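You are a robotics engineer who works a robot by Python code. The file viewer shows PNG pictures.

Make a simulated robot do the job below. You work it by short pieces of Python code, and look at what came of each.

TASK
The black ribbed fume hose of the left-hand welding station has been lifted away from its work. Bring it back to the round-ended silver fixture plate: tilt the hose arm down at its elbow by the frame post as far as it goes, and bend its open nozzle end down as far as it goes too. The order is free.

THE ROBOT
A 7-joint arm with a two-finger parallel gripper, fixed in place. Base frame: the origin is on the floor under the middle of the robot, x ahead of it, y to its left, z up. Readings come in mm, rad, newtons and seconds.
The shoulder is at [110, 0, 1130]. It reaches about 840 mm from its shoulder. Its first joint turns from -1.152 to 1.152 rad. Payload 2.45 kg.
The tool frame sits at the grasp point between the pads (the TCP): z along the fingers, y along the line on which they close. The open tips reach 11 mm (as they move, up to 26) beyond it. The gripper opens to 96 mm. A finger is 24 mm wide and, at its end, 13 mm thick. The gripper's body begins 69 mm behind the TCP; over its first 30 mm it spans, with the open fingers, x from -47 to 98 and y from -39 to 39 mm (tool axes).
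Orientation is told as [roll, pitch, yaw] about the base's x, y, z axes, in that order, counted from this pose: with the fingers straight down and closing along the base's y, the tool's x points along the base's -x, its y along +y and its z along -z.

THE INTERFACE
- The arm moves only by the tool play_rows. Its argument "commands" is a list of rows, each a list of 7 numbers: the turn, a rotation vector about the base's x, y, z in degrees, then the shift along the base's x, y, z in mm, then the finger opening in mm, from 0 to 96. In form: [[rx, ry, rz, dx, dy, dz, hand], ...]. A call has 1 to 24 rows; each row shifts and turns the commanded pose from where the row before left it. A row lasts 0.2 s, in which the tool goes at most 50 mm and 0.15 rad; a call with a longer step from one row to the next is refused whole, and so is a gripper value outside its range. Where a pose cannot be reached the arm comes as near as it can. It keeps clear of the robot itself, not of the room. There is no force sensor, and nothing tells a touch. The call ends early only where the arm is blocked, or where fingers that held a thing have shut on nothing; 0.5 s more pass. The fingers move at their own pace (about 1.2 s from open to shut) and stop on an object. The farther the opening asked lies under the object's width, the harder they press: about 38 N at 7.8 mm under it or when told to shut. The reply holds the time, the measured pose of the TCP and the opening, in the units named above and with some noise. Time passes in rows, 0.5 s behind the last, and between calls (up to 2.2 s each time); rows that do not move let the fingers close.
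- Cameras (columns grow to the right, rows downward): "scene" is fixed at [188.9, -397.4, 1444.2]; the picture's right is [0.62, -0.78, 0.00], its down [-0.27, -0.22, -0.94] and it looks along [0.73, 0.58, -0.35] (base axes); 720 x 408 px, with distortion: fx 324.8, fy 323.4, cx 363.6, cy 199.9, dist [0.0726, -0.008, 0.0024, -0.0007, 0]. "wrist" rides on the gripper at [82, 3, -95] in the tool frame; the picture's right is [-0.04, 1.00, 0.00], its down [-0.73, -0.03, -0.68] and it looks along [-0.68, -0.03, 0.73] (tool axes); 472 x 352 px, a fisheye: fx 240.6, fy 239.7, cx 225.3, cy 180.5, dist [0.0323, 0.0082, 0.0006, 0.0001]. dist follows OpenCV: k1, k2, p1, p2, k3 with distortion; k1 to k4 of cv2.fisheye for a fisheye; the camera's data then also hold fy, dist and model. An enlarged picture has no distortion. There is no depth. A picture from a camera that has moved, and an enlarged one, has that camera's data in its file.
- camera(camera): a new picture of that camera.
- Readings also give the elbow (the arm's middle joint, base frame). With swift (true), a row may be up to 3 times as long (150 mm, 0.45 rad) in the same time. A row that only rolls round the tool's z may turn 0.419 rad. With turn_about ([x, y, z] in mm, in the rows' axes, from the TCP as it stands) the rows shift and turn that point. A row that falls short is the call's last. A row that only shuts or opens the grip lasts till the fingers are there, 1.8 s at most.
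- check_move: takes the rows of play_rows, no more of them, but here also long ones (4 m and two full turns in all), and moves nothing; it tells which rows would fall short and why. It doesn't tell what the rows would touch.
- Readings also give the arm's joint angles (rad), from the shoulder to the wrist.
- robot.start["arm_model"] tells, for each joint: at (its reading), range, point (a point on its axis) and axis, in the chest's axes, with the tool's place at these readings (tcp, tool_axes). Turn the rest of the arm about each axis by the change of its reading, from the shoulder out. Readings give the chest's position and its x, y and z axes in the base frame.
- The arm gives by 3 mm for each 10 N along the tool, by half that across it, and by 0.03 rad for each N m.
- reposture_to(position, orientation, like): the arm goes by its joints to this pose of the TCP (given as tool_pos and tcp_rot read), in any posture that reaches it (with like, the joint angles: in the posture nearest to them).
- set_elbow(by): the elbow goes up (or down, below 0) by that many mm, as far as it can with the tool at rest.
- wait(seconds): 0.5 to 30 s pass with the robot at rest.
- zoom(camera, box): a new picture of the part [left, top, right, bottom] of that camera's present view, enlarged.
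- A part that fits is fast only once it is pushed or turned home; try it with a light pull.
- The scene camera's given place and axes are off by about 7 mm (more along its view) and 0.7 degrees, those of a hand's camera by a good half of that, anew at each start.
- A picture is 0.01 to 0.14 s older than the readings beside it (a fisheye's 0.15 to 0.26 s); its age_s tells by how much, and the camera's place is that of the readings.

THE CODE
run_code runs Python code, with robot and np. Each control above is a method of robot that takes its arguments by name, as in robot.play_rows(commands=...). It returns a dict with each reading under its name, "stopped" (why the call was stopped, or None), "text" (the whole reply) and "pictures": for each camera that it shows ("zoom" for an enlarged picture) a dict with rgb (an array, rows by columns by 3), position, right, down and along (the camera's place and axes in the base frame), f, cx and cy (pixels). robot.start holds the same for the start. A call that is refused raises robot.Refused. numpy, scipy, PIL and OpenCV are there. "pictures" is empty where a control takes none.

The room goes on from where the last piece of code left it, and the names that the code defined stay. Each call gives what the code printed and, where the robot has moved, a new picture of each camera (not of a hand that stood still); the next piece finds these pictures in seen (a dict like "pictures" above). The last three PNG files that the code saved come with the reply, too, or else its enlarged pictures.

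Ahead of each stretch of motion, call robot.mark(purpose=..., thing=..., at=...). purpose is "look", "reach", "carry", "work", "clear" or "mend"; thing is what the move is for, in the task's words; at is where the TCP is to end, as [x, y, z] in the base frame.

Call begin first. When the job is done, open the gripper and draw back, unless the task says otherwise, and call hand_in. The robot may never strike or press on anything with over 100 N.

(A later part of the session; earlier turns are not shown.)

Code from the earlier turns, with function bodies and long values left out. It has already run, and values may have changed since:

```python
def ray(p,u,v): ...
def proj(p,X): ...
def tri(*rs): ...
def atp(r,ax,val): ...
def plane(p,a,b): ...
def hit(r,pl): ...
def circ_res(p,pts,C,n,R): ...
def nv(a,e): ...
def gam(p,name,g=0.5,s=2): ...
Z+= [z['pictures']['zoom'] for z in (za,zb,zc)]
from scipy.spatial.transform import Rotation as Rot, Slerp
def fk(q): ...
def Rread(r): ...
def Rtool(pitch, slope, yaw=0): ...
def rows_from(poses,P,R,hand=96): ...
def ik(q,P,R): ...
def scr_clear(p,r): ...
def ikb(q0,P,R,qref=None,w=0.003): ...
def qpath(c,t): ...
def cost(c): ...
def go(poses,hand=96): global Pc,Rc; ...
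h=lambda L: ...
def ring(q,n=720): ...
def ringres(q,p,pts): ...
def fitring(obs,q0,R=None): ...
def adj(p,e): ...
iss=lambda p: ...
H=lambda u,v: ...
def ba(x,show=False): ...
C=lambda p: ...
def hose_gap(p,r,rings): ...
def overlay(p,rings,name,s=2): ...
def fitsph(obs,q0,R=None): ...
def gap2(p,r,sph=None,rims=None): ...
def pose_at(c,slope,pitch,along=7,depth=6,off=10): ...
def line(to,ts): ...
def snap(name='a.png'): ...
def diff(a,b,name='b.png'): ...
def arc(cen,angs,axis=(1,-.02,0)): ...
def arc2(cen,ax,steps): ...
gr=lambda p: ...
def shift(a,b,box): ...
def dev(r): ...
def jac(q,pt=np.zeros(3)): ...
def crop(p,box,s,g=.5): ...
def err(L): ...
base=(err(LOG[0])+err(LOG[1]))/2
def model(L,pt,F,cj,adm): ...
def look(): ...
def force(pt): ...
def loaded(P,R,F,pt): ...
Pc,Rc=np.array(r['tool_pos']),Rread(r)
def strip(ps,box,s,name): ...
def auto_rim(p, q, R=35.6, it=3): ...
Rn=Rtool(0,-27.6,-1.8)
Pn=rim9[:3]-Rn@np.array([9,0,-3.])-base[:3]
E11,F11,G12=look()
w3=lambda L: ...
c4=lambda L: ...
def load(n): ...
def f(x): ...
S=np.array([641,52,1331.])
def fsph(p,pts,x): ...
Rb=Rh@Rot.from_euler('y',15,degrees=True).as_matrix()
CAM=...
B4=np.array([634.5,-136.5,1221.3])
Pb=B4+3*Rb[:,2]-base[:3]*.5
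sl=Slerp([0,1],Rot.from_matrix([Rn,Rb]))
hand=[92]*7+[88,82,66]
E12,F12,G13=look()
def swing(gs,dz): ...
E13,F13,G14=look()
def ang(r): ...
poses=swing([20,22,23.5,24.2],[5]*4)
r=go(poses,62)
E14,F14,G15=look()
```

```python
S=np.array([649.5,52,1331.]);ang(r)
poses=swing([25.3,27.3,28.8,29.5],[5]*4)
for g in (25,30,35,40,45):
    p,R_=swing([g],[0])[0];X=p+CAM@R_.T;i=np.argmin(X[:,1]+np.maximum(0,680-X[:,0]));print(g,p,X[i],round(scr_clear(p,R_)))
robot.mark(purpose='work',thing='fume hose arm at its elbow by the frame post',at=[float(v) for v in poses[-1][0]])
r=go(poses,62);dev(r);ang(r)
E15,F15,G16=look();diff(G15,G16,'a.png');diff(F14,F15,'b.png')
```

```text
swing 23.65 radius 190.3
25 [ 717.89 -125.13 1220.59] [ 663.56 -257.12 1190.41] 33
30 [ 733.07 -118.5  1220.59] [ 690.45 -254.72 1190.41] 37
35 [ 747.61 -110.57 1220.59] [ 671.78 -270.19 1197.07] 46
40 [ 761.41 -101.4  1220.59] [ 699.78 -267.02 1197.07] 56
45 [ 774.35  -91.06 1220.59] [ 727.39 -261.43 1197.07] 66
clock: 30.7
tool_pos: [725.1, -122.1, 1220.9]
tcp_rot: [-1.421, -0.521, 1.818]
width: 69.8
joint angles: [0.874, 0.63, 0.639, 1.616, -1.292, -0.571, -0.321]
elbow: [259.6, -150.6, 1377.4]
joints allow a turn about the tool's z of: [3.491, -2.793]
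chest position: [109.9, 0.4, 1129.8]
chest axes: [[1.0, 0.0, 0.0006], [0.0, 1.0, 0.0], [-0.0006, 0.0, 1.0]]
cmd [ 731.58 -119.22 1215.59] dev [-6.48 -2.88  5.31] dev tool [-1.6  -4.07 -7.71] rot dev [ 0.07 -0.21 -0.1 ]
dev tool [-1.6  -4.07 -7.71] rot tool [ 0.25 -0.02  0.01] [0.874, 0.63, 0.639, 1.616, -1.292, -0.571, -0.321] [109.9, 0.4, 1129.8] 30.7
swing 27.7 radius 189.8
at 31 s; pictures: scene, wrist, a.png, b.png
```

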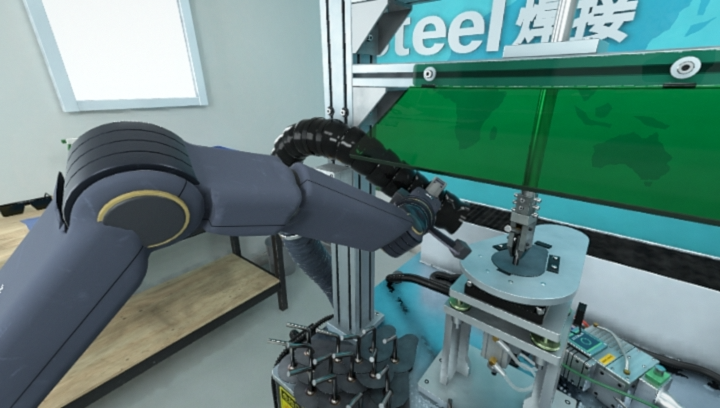

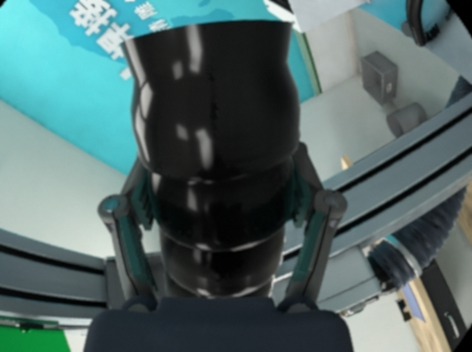

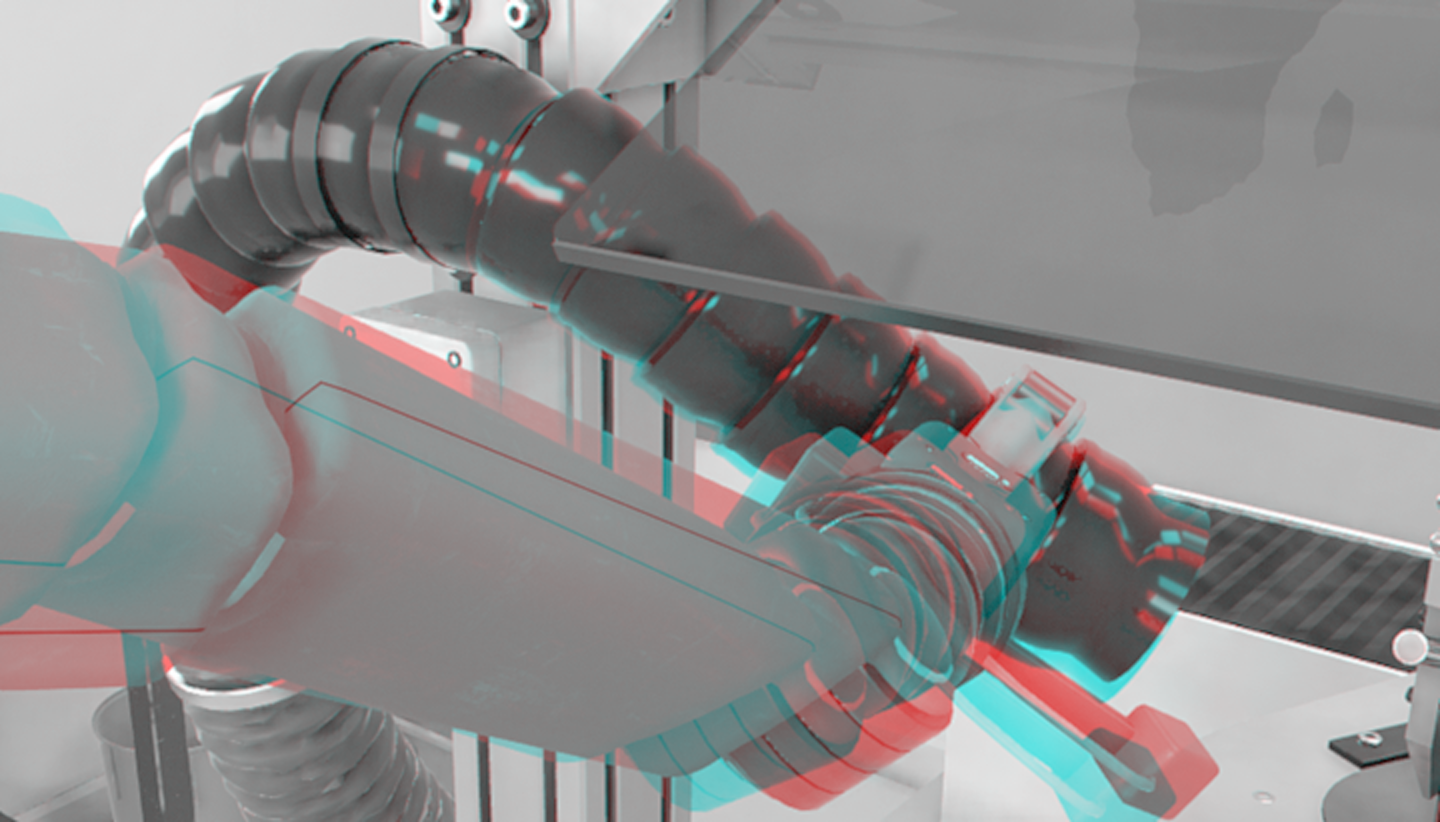

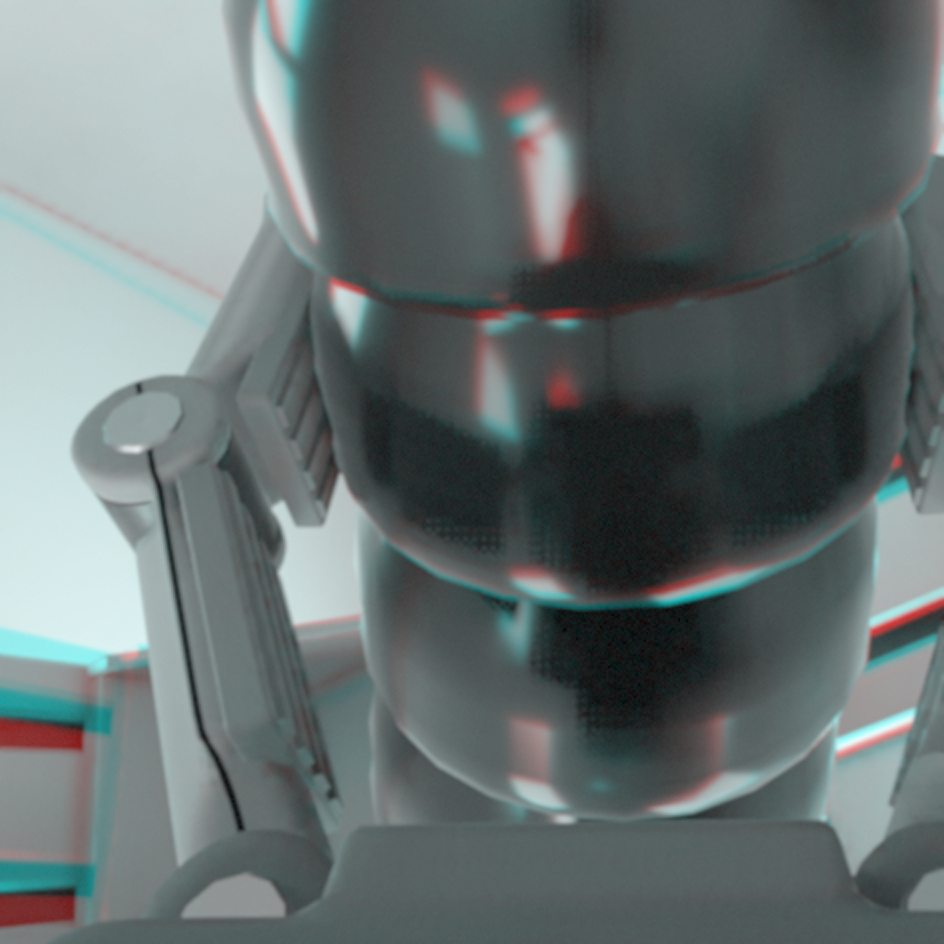

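```python
poses=swing([30.3,31],[8,10])
robot.mark(purpose='work',thing='fume hose arm at its elbow by the frame post',at=[float(v) for v in poses[-1][0]])
r=go(poses,62);dev(r);ang(r)
E16,F16,G17=look();diff(G16,G17,'a.png');diff(F15,F16,'b.png')
for n,bx_ in [('bolt',(500,20,560,50)),('ribA',(545,75,620,130)),('rib1',(735,195,800,250)),('rib5',(1085,430,1140,480)),('rim',(1180,495,1230,550))]: print(n,shift(G16,G17,bx_))
```

```text
clock: 31.2
tool_pos: [725.6, -122.0, 1220.8]
tcp_rot: [-1.43, -0.518, 1.844]
width: 69.2
joint angles: [0.876, 0.644, 0.637, 1.597, -1.337, -0.59, -0.29]
elbow: [257.3, -152.4, 1373.9]
joints allow a turn about the tool's z of: [3.316, -2.793]
chest position: [109.5, 0.3, 1129.8]
chest axes: [[1.0, 0.0, 0.001], [0.0, 1.0, 0.0001], [-0.001, -0.0001, 1.0]]
cmd [ 736.03 -117.01 1210.59] dev [-10.43  -4.99  10.21] dev tool [ -3.36  -7.98 -12.77] rot dev [ 0.03 -0.69 -0.37]
dev tool [ -3.36  -7.98 -12.77] rot tool [ 0.77  0.01 -0.15] [0.876, 0.644, 0.637, 1.597, -1.337, -0.59, -0.29] [109.5, 0.3, 1129.8] 31.2
swing 27.85 radius 189.9
bolt (array([0.25, 0.25]), 0.99)
ribA (array([0.25, 0.25]), 1.0)
rib1 (array([0.25, 0.25]), 1.0)
rib5 (array([0.  , 0.25]), 1.0)
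rim (array([0.  , 0.25]), 1.0)
at 31 s; pictures: scene, wrist, a.png, b.png
```

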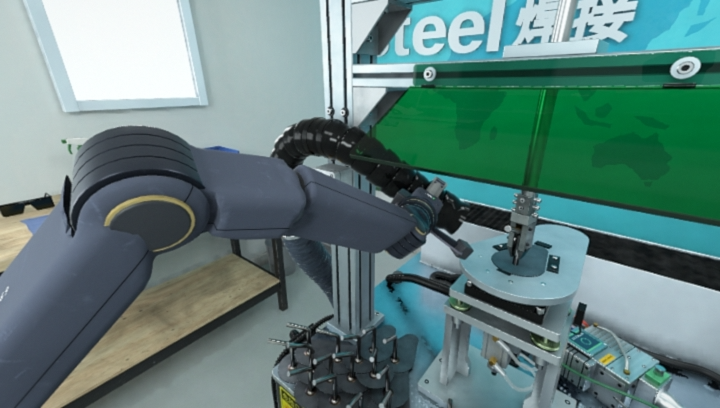

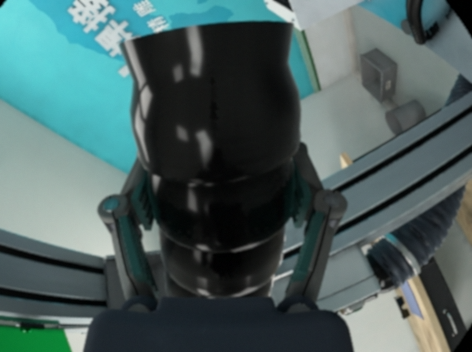

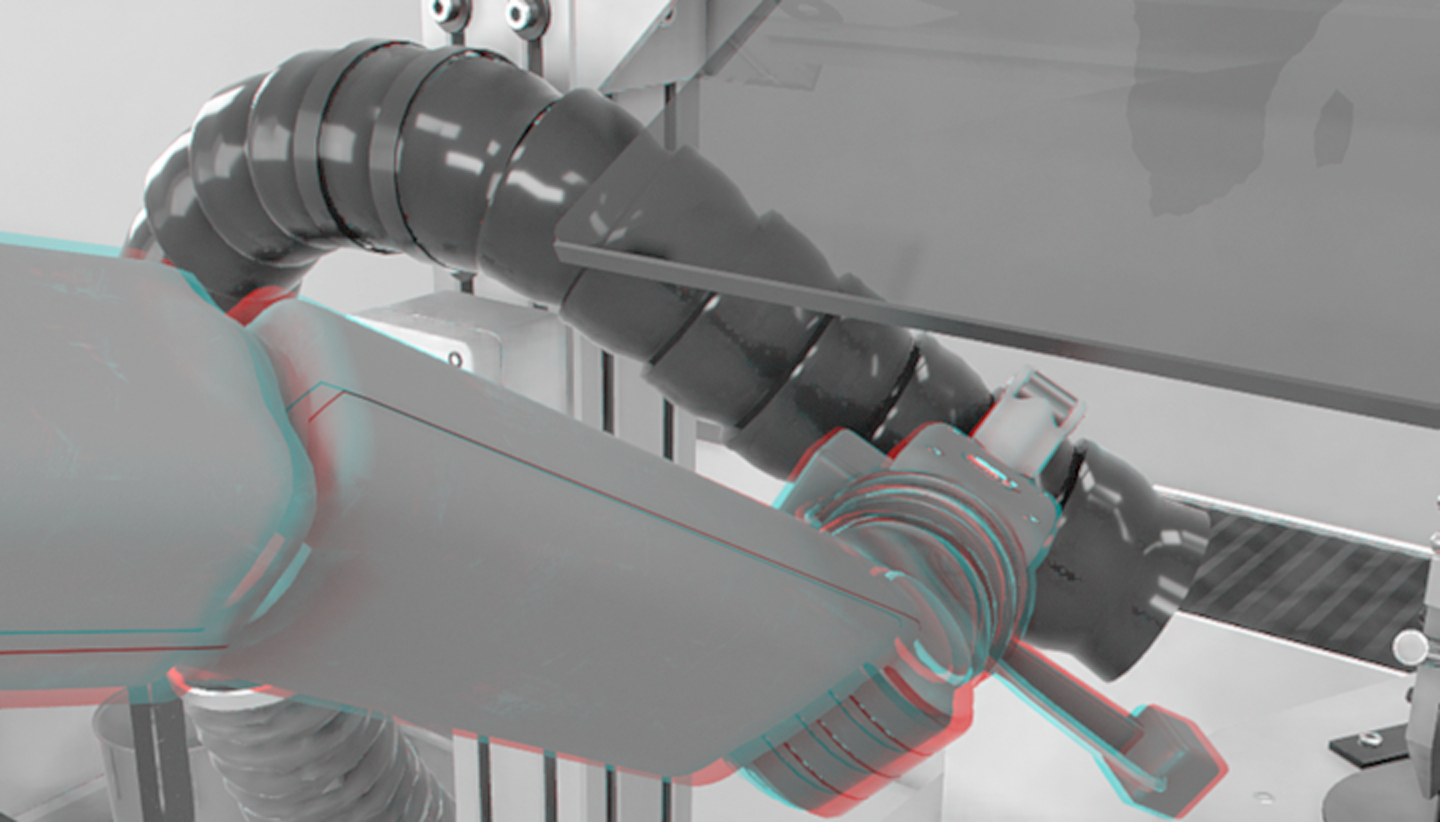

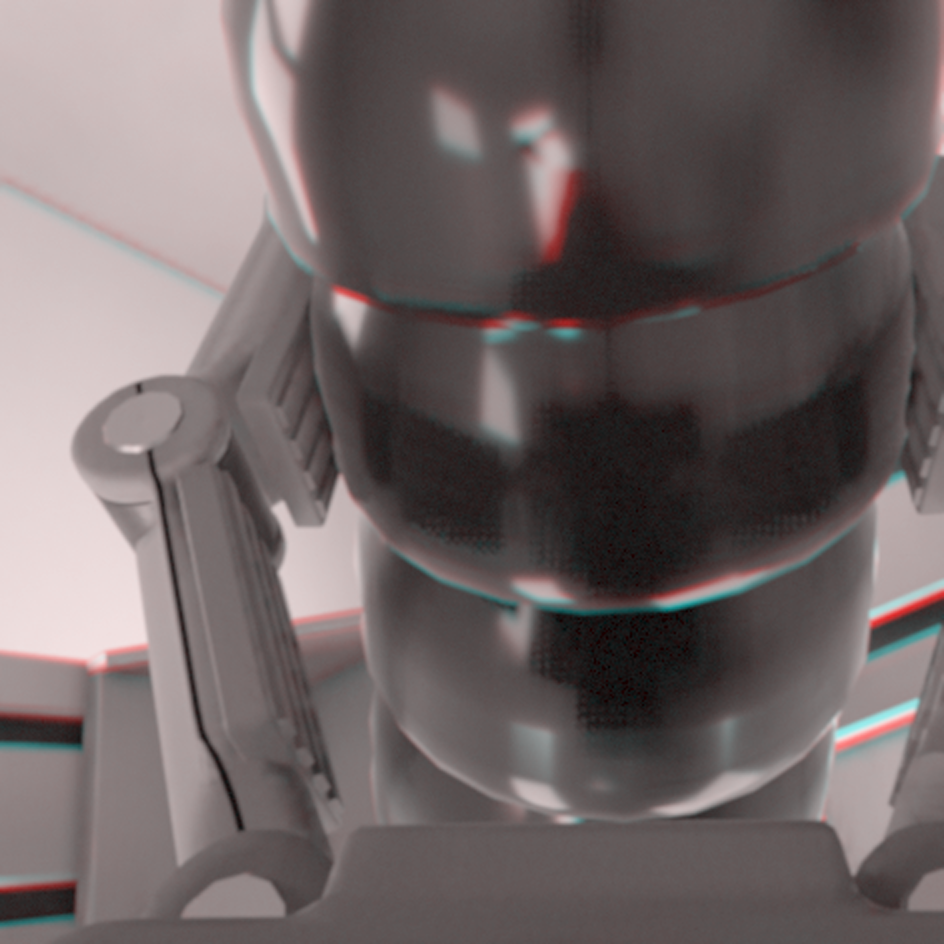

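```python
Pm_,Rm_=np.array(r['tool_pos']),Rread(r)
Pu=Pm_+0.15*(Pc-Pm_)
back=-Rm_[:,2];flat=back*[1,1,0];flat/=np.linalg.norm(flat)
poses=[(Pm_+.5*(Pc-Pm_),Rm_),(Pu,Rm_),(Pu,Rm_)]
poses+=[(Pm_+back*min(d,60)+(flat+[0,0,-.12])*max(0,d-60),Rm_) for d in (8,30,60,95,130,160,175)]
hand=[62,62]+[96]*8
print([round(scr_clear(*x)) for x in poses],robot.check_move(commands=rows_from(poses,Pc,Rc,hand))['text'])
robot.mark(purpose='clear',thing='fume hose',at=[float(v) for v in poses[-1][0]])
r=go(poses,hand)
E17,F17,G18=look();gam(G18,'a.png');diff(G17,G18,'b.png')
for n,bx_ in [('bolt',(500,20,560,50)),('ribA',(545,75,620,130)),('rib1',(735,195,800,250)),('rib5',(1085,430,1140,480)),('rim',(1180,495,1230,550))]: print(n,shift(G17,G18,bx_))
```

```text
[42, 38, 38, 34, 38, 34, 42, 51, 58, 58] every row is in reach
clock: 34.2
tool_pos: [559.4, -181.9, 1216.3]
tcp_rot: [-1.432, -0.517, 1.843]
width: 95.6
joint angles: [0.913, 0.304, 0.134, 2.042, -1.367, -1.145, -0.276]
elbow: [189.2, -96.3, 1430.0]
joints allow a turn about the tool's z of: [3.142, -2.618]
chest position: [109.7, -0.3, 1129.5]
chest axes: [[1.0, 0.0, 0.0], [0.0, 1.0, 0.0], [0.0, 0.0, 1.0]]
cmd [ 561.23 -180.75 1214.32] dev [-1.83 -1.15  1.98] dev tool [-0.45 -1.72 -2.34] rot dev [-0.03 -0.11 -0.11]
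bolt (array([-0.88, -0.75]), 1.0)
ribA (array([-1.  , -0.62]), 1.0)
rib1 (array([-0.88, -0.62]), 1.0)
rib5 (array([-0.38, -0.5 ]), 1.0)
rim (array([-0.25, -0.62]), 0.99)
at 34 s; pictures: scene, wrist, a.png, b.png
```

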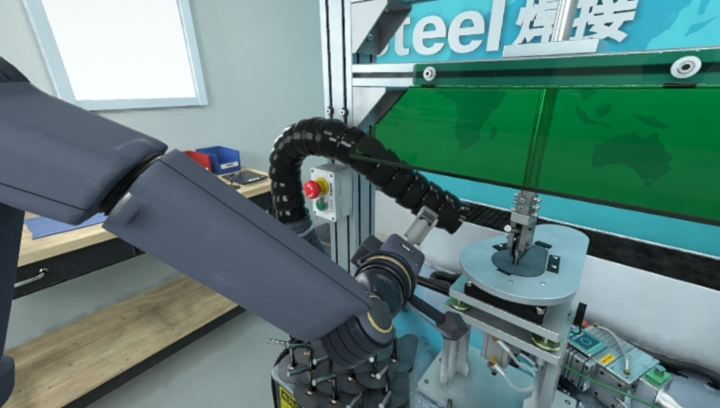

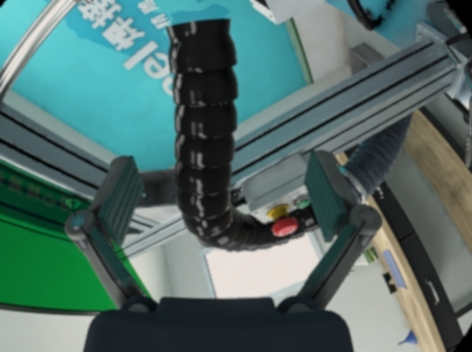

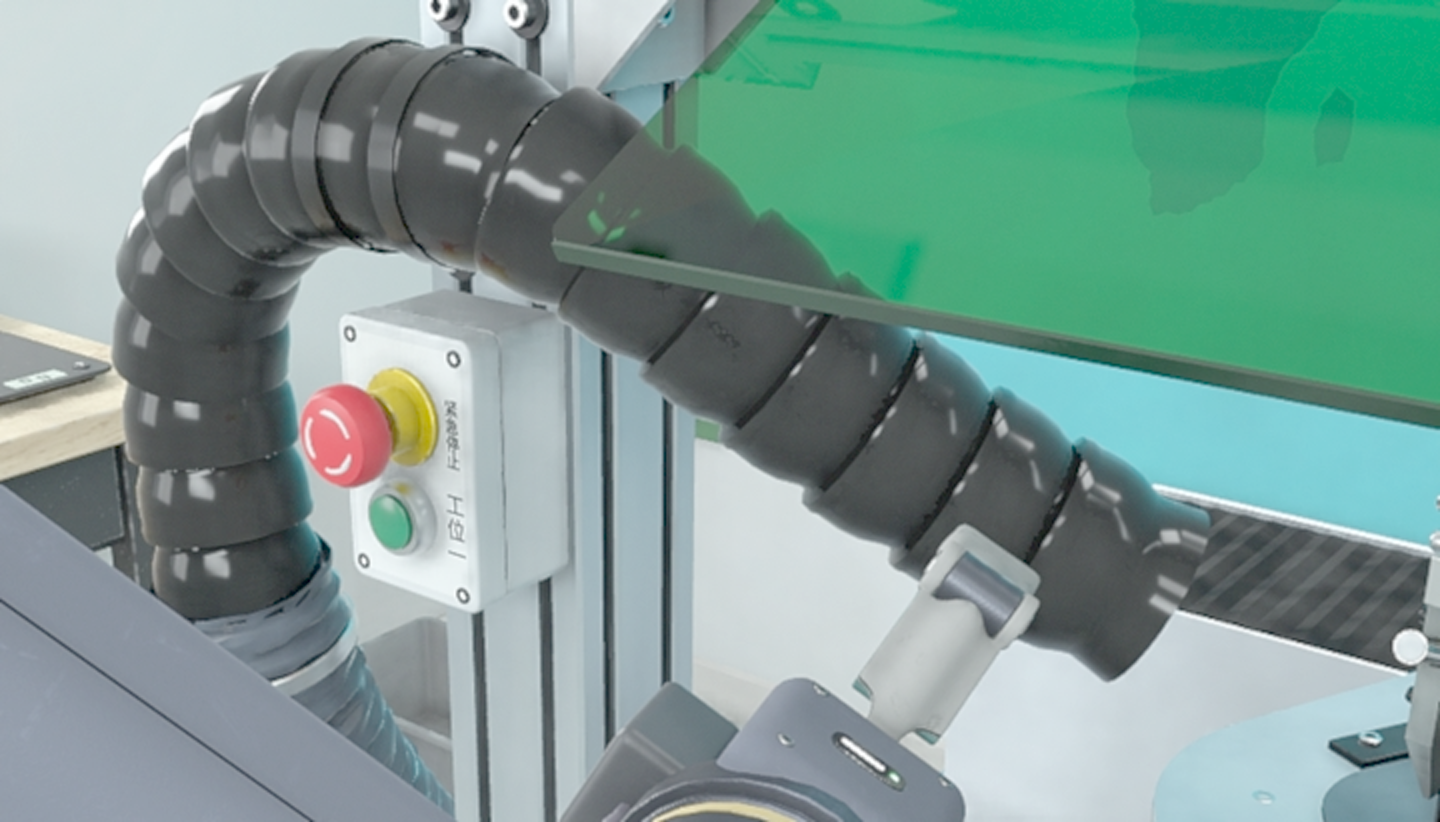

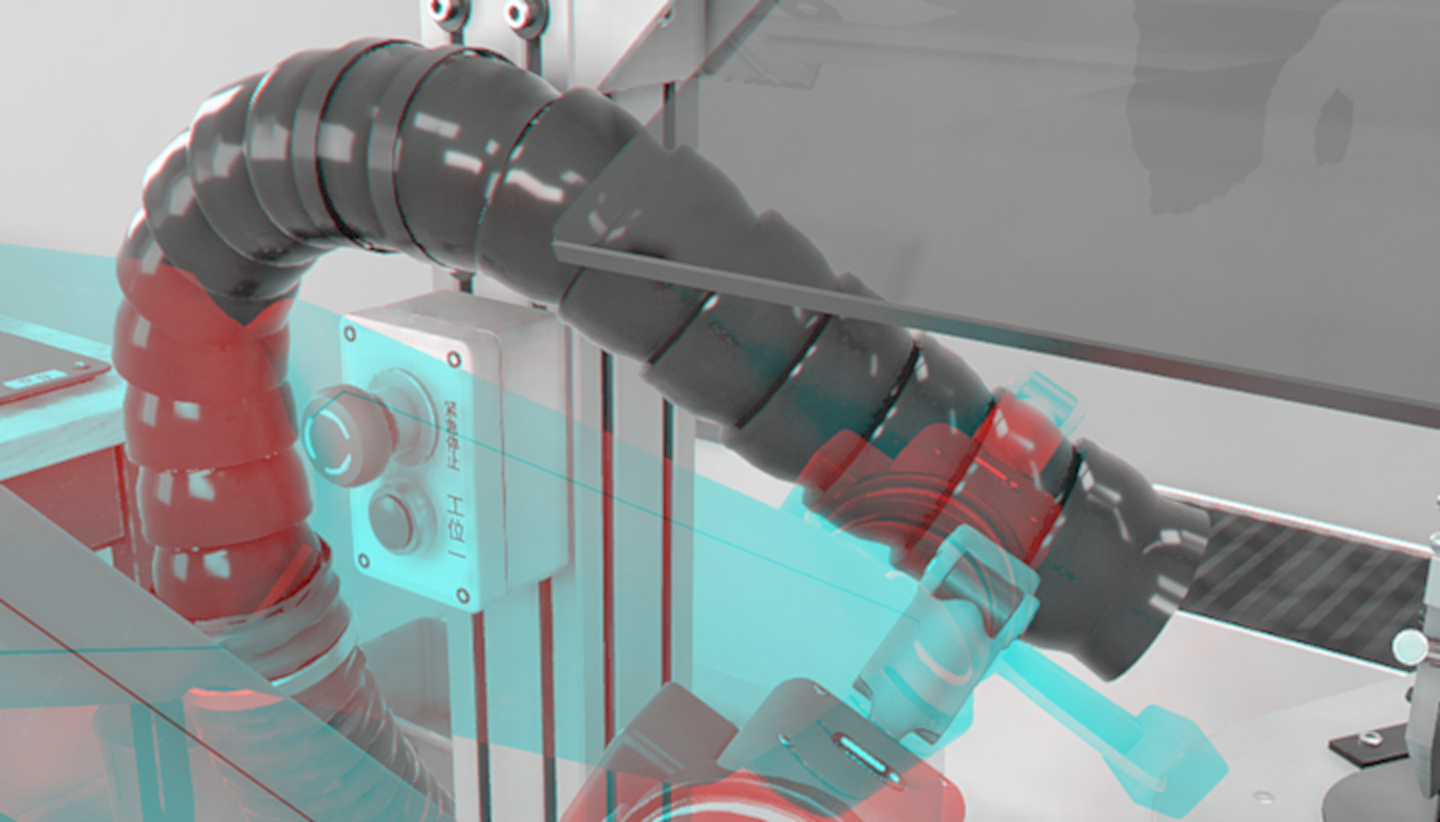

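```python
Zf=robot.zoom(camera='scene',box=[250,90,490,260])['pictures']['zoom'];diff(Z[1],Zf,'a.png')
Zg=robot.zoom(camera='scene',box=[380,120,620,320])['pictures']['zoom'];diff(Z[2],Zg,'b.png')
```

```text
at 34 s; pictures: a.png, b.png
```

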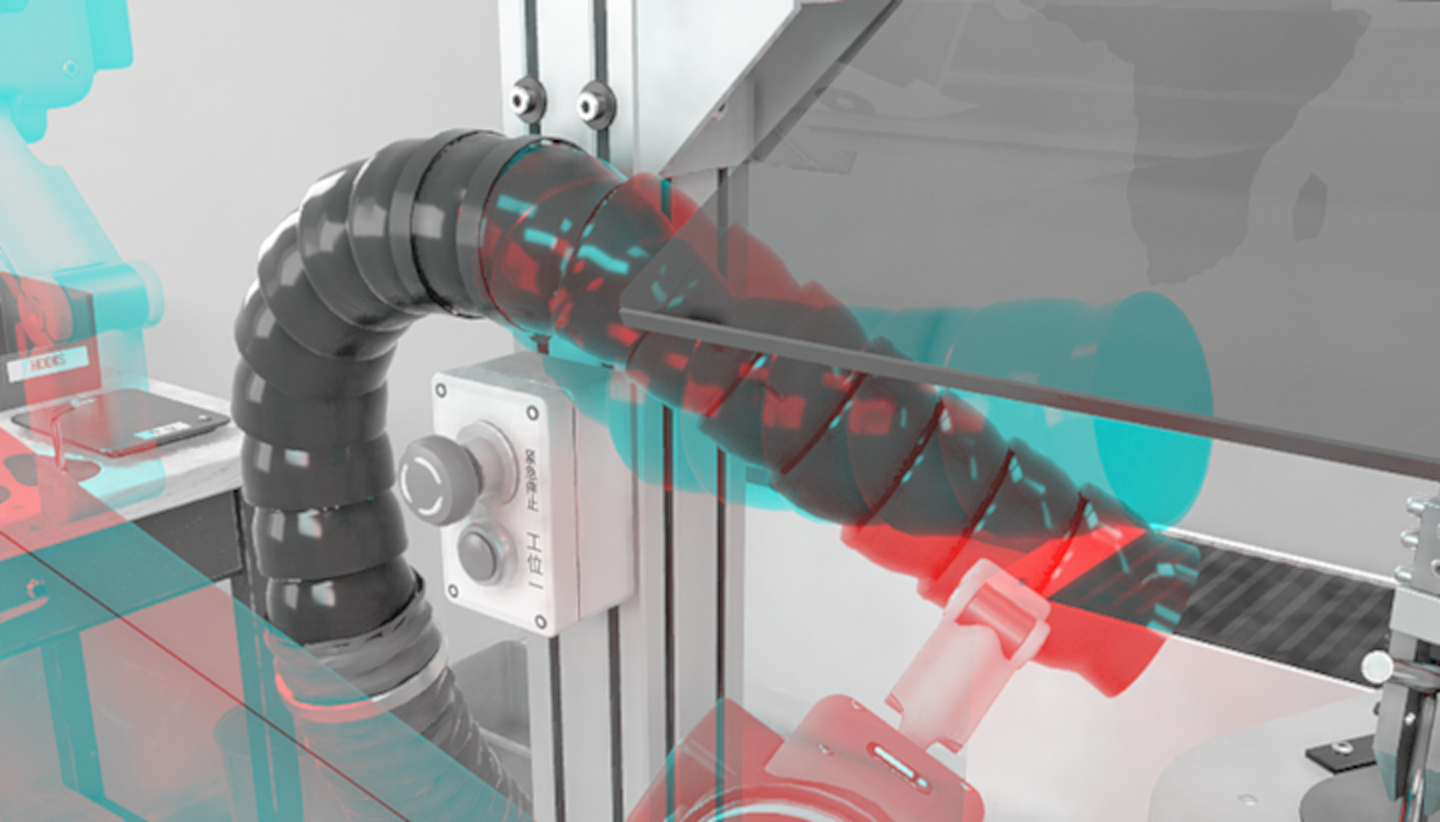

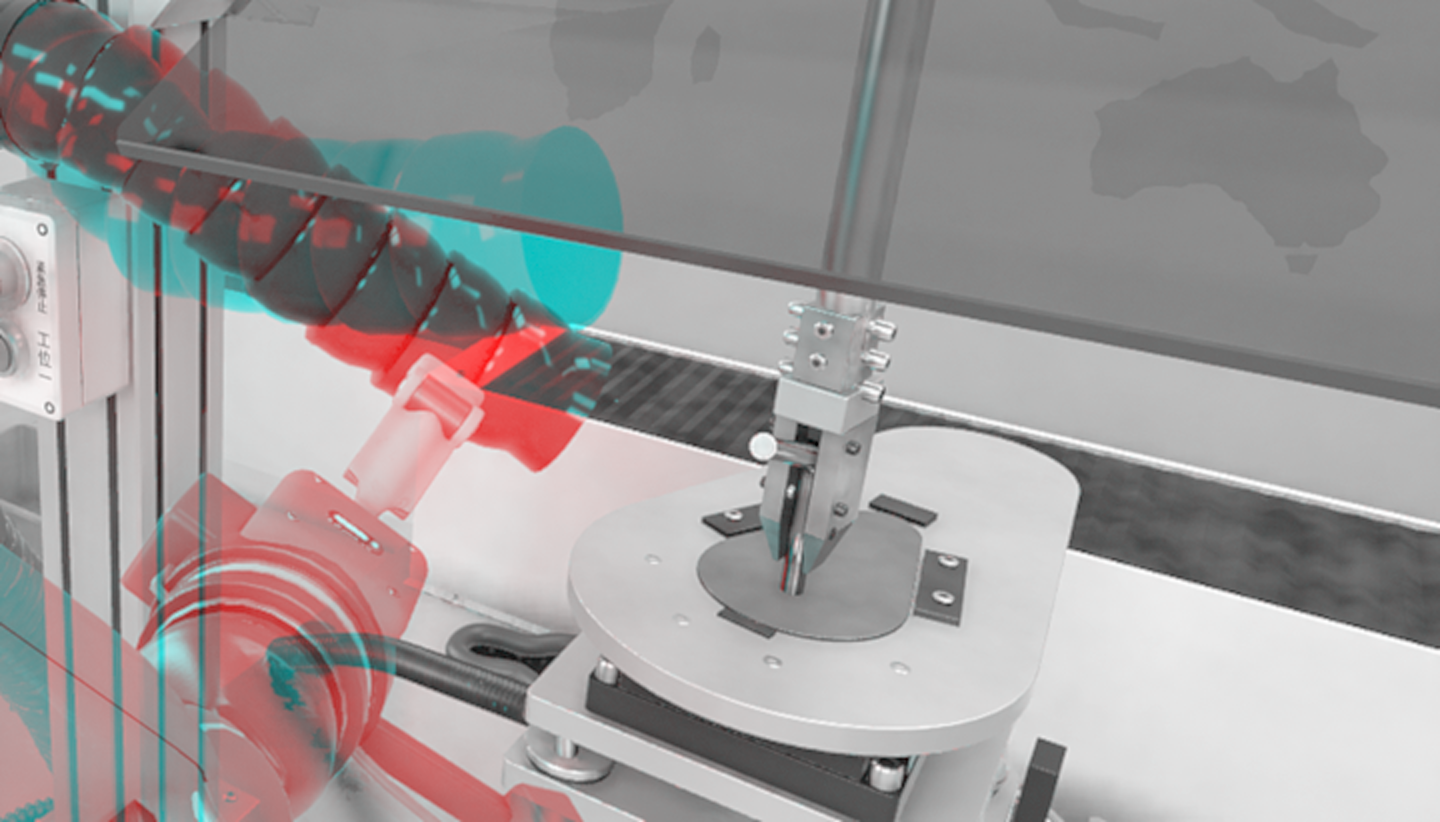

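Request:
hand_in()

```text
Handed in.
```

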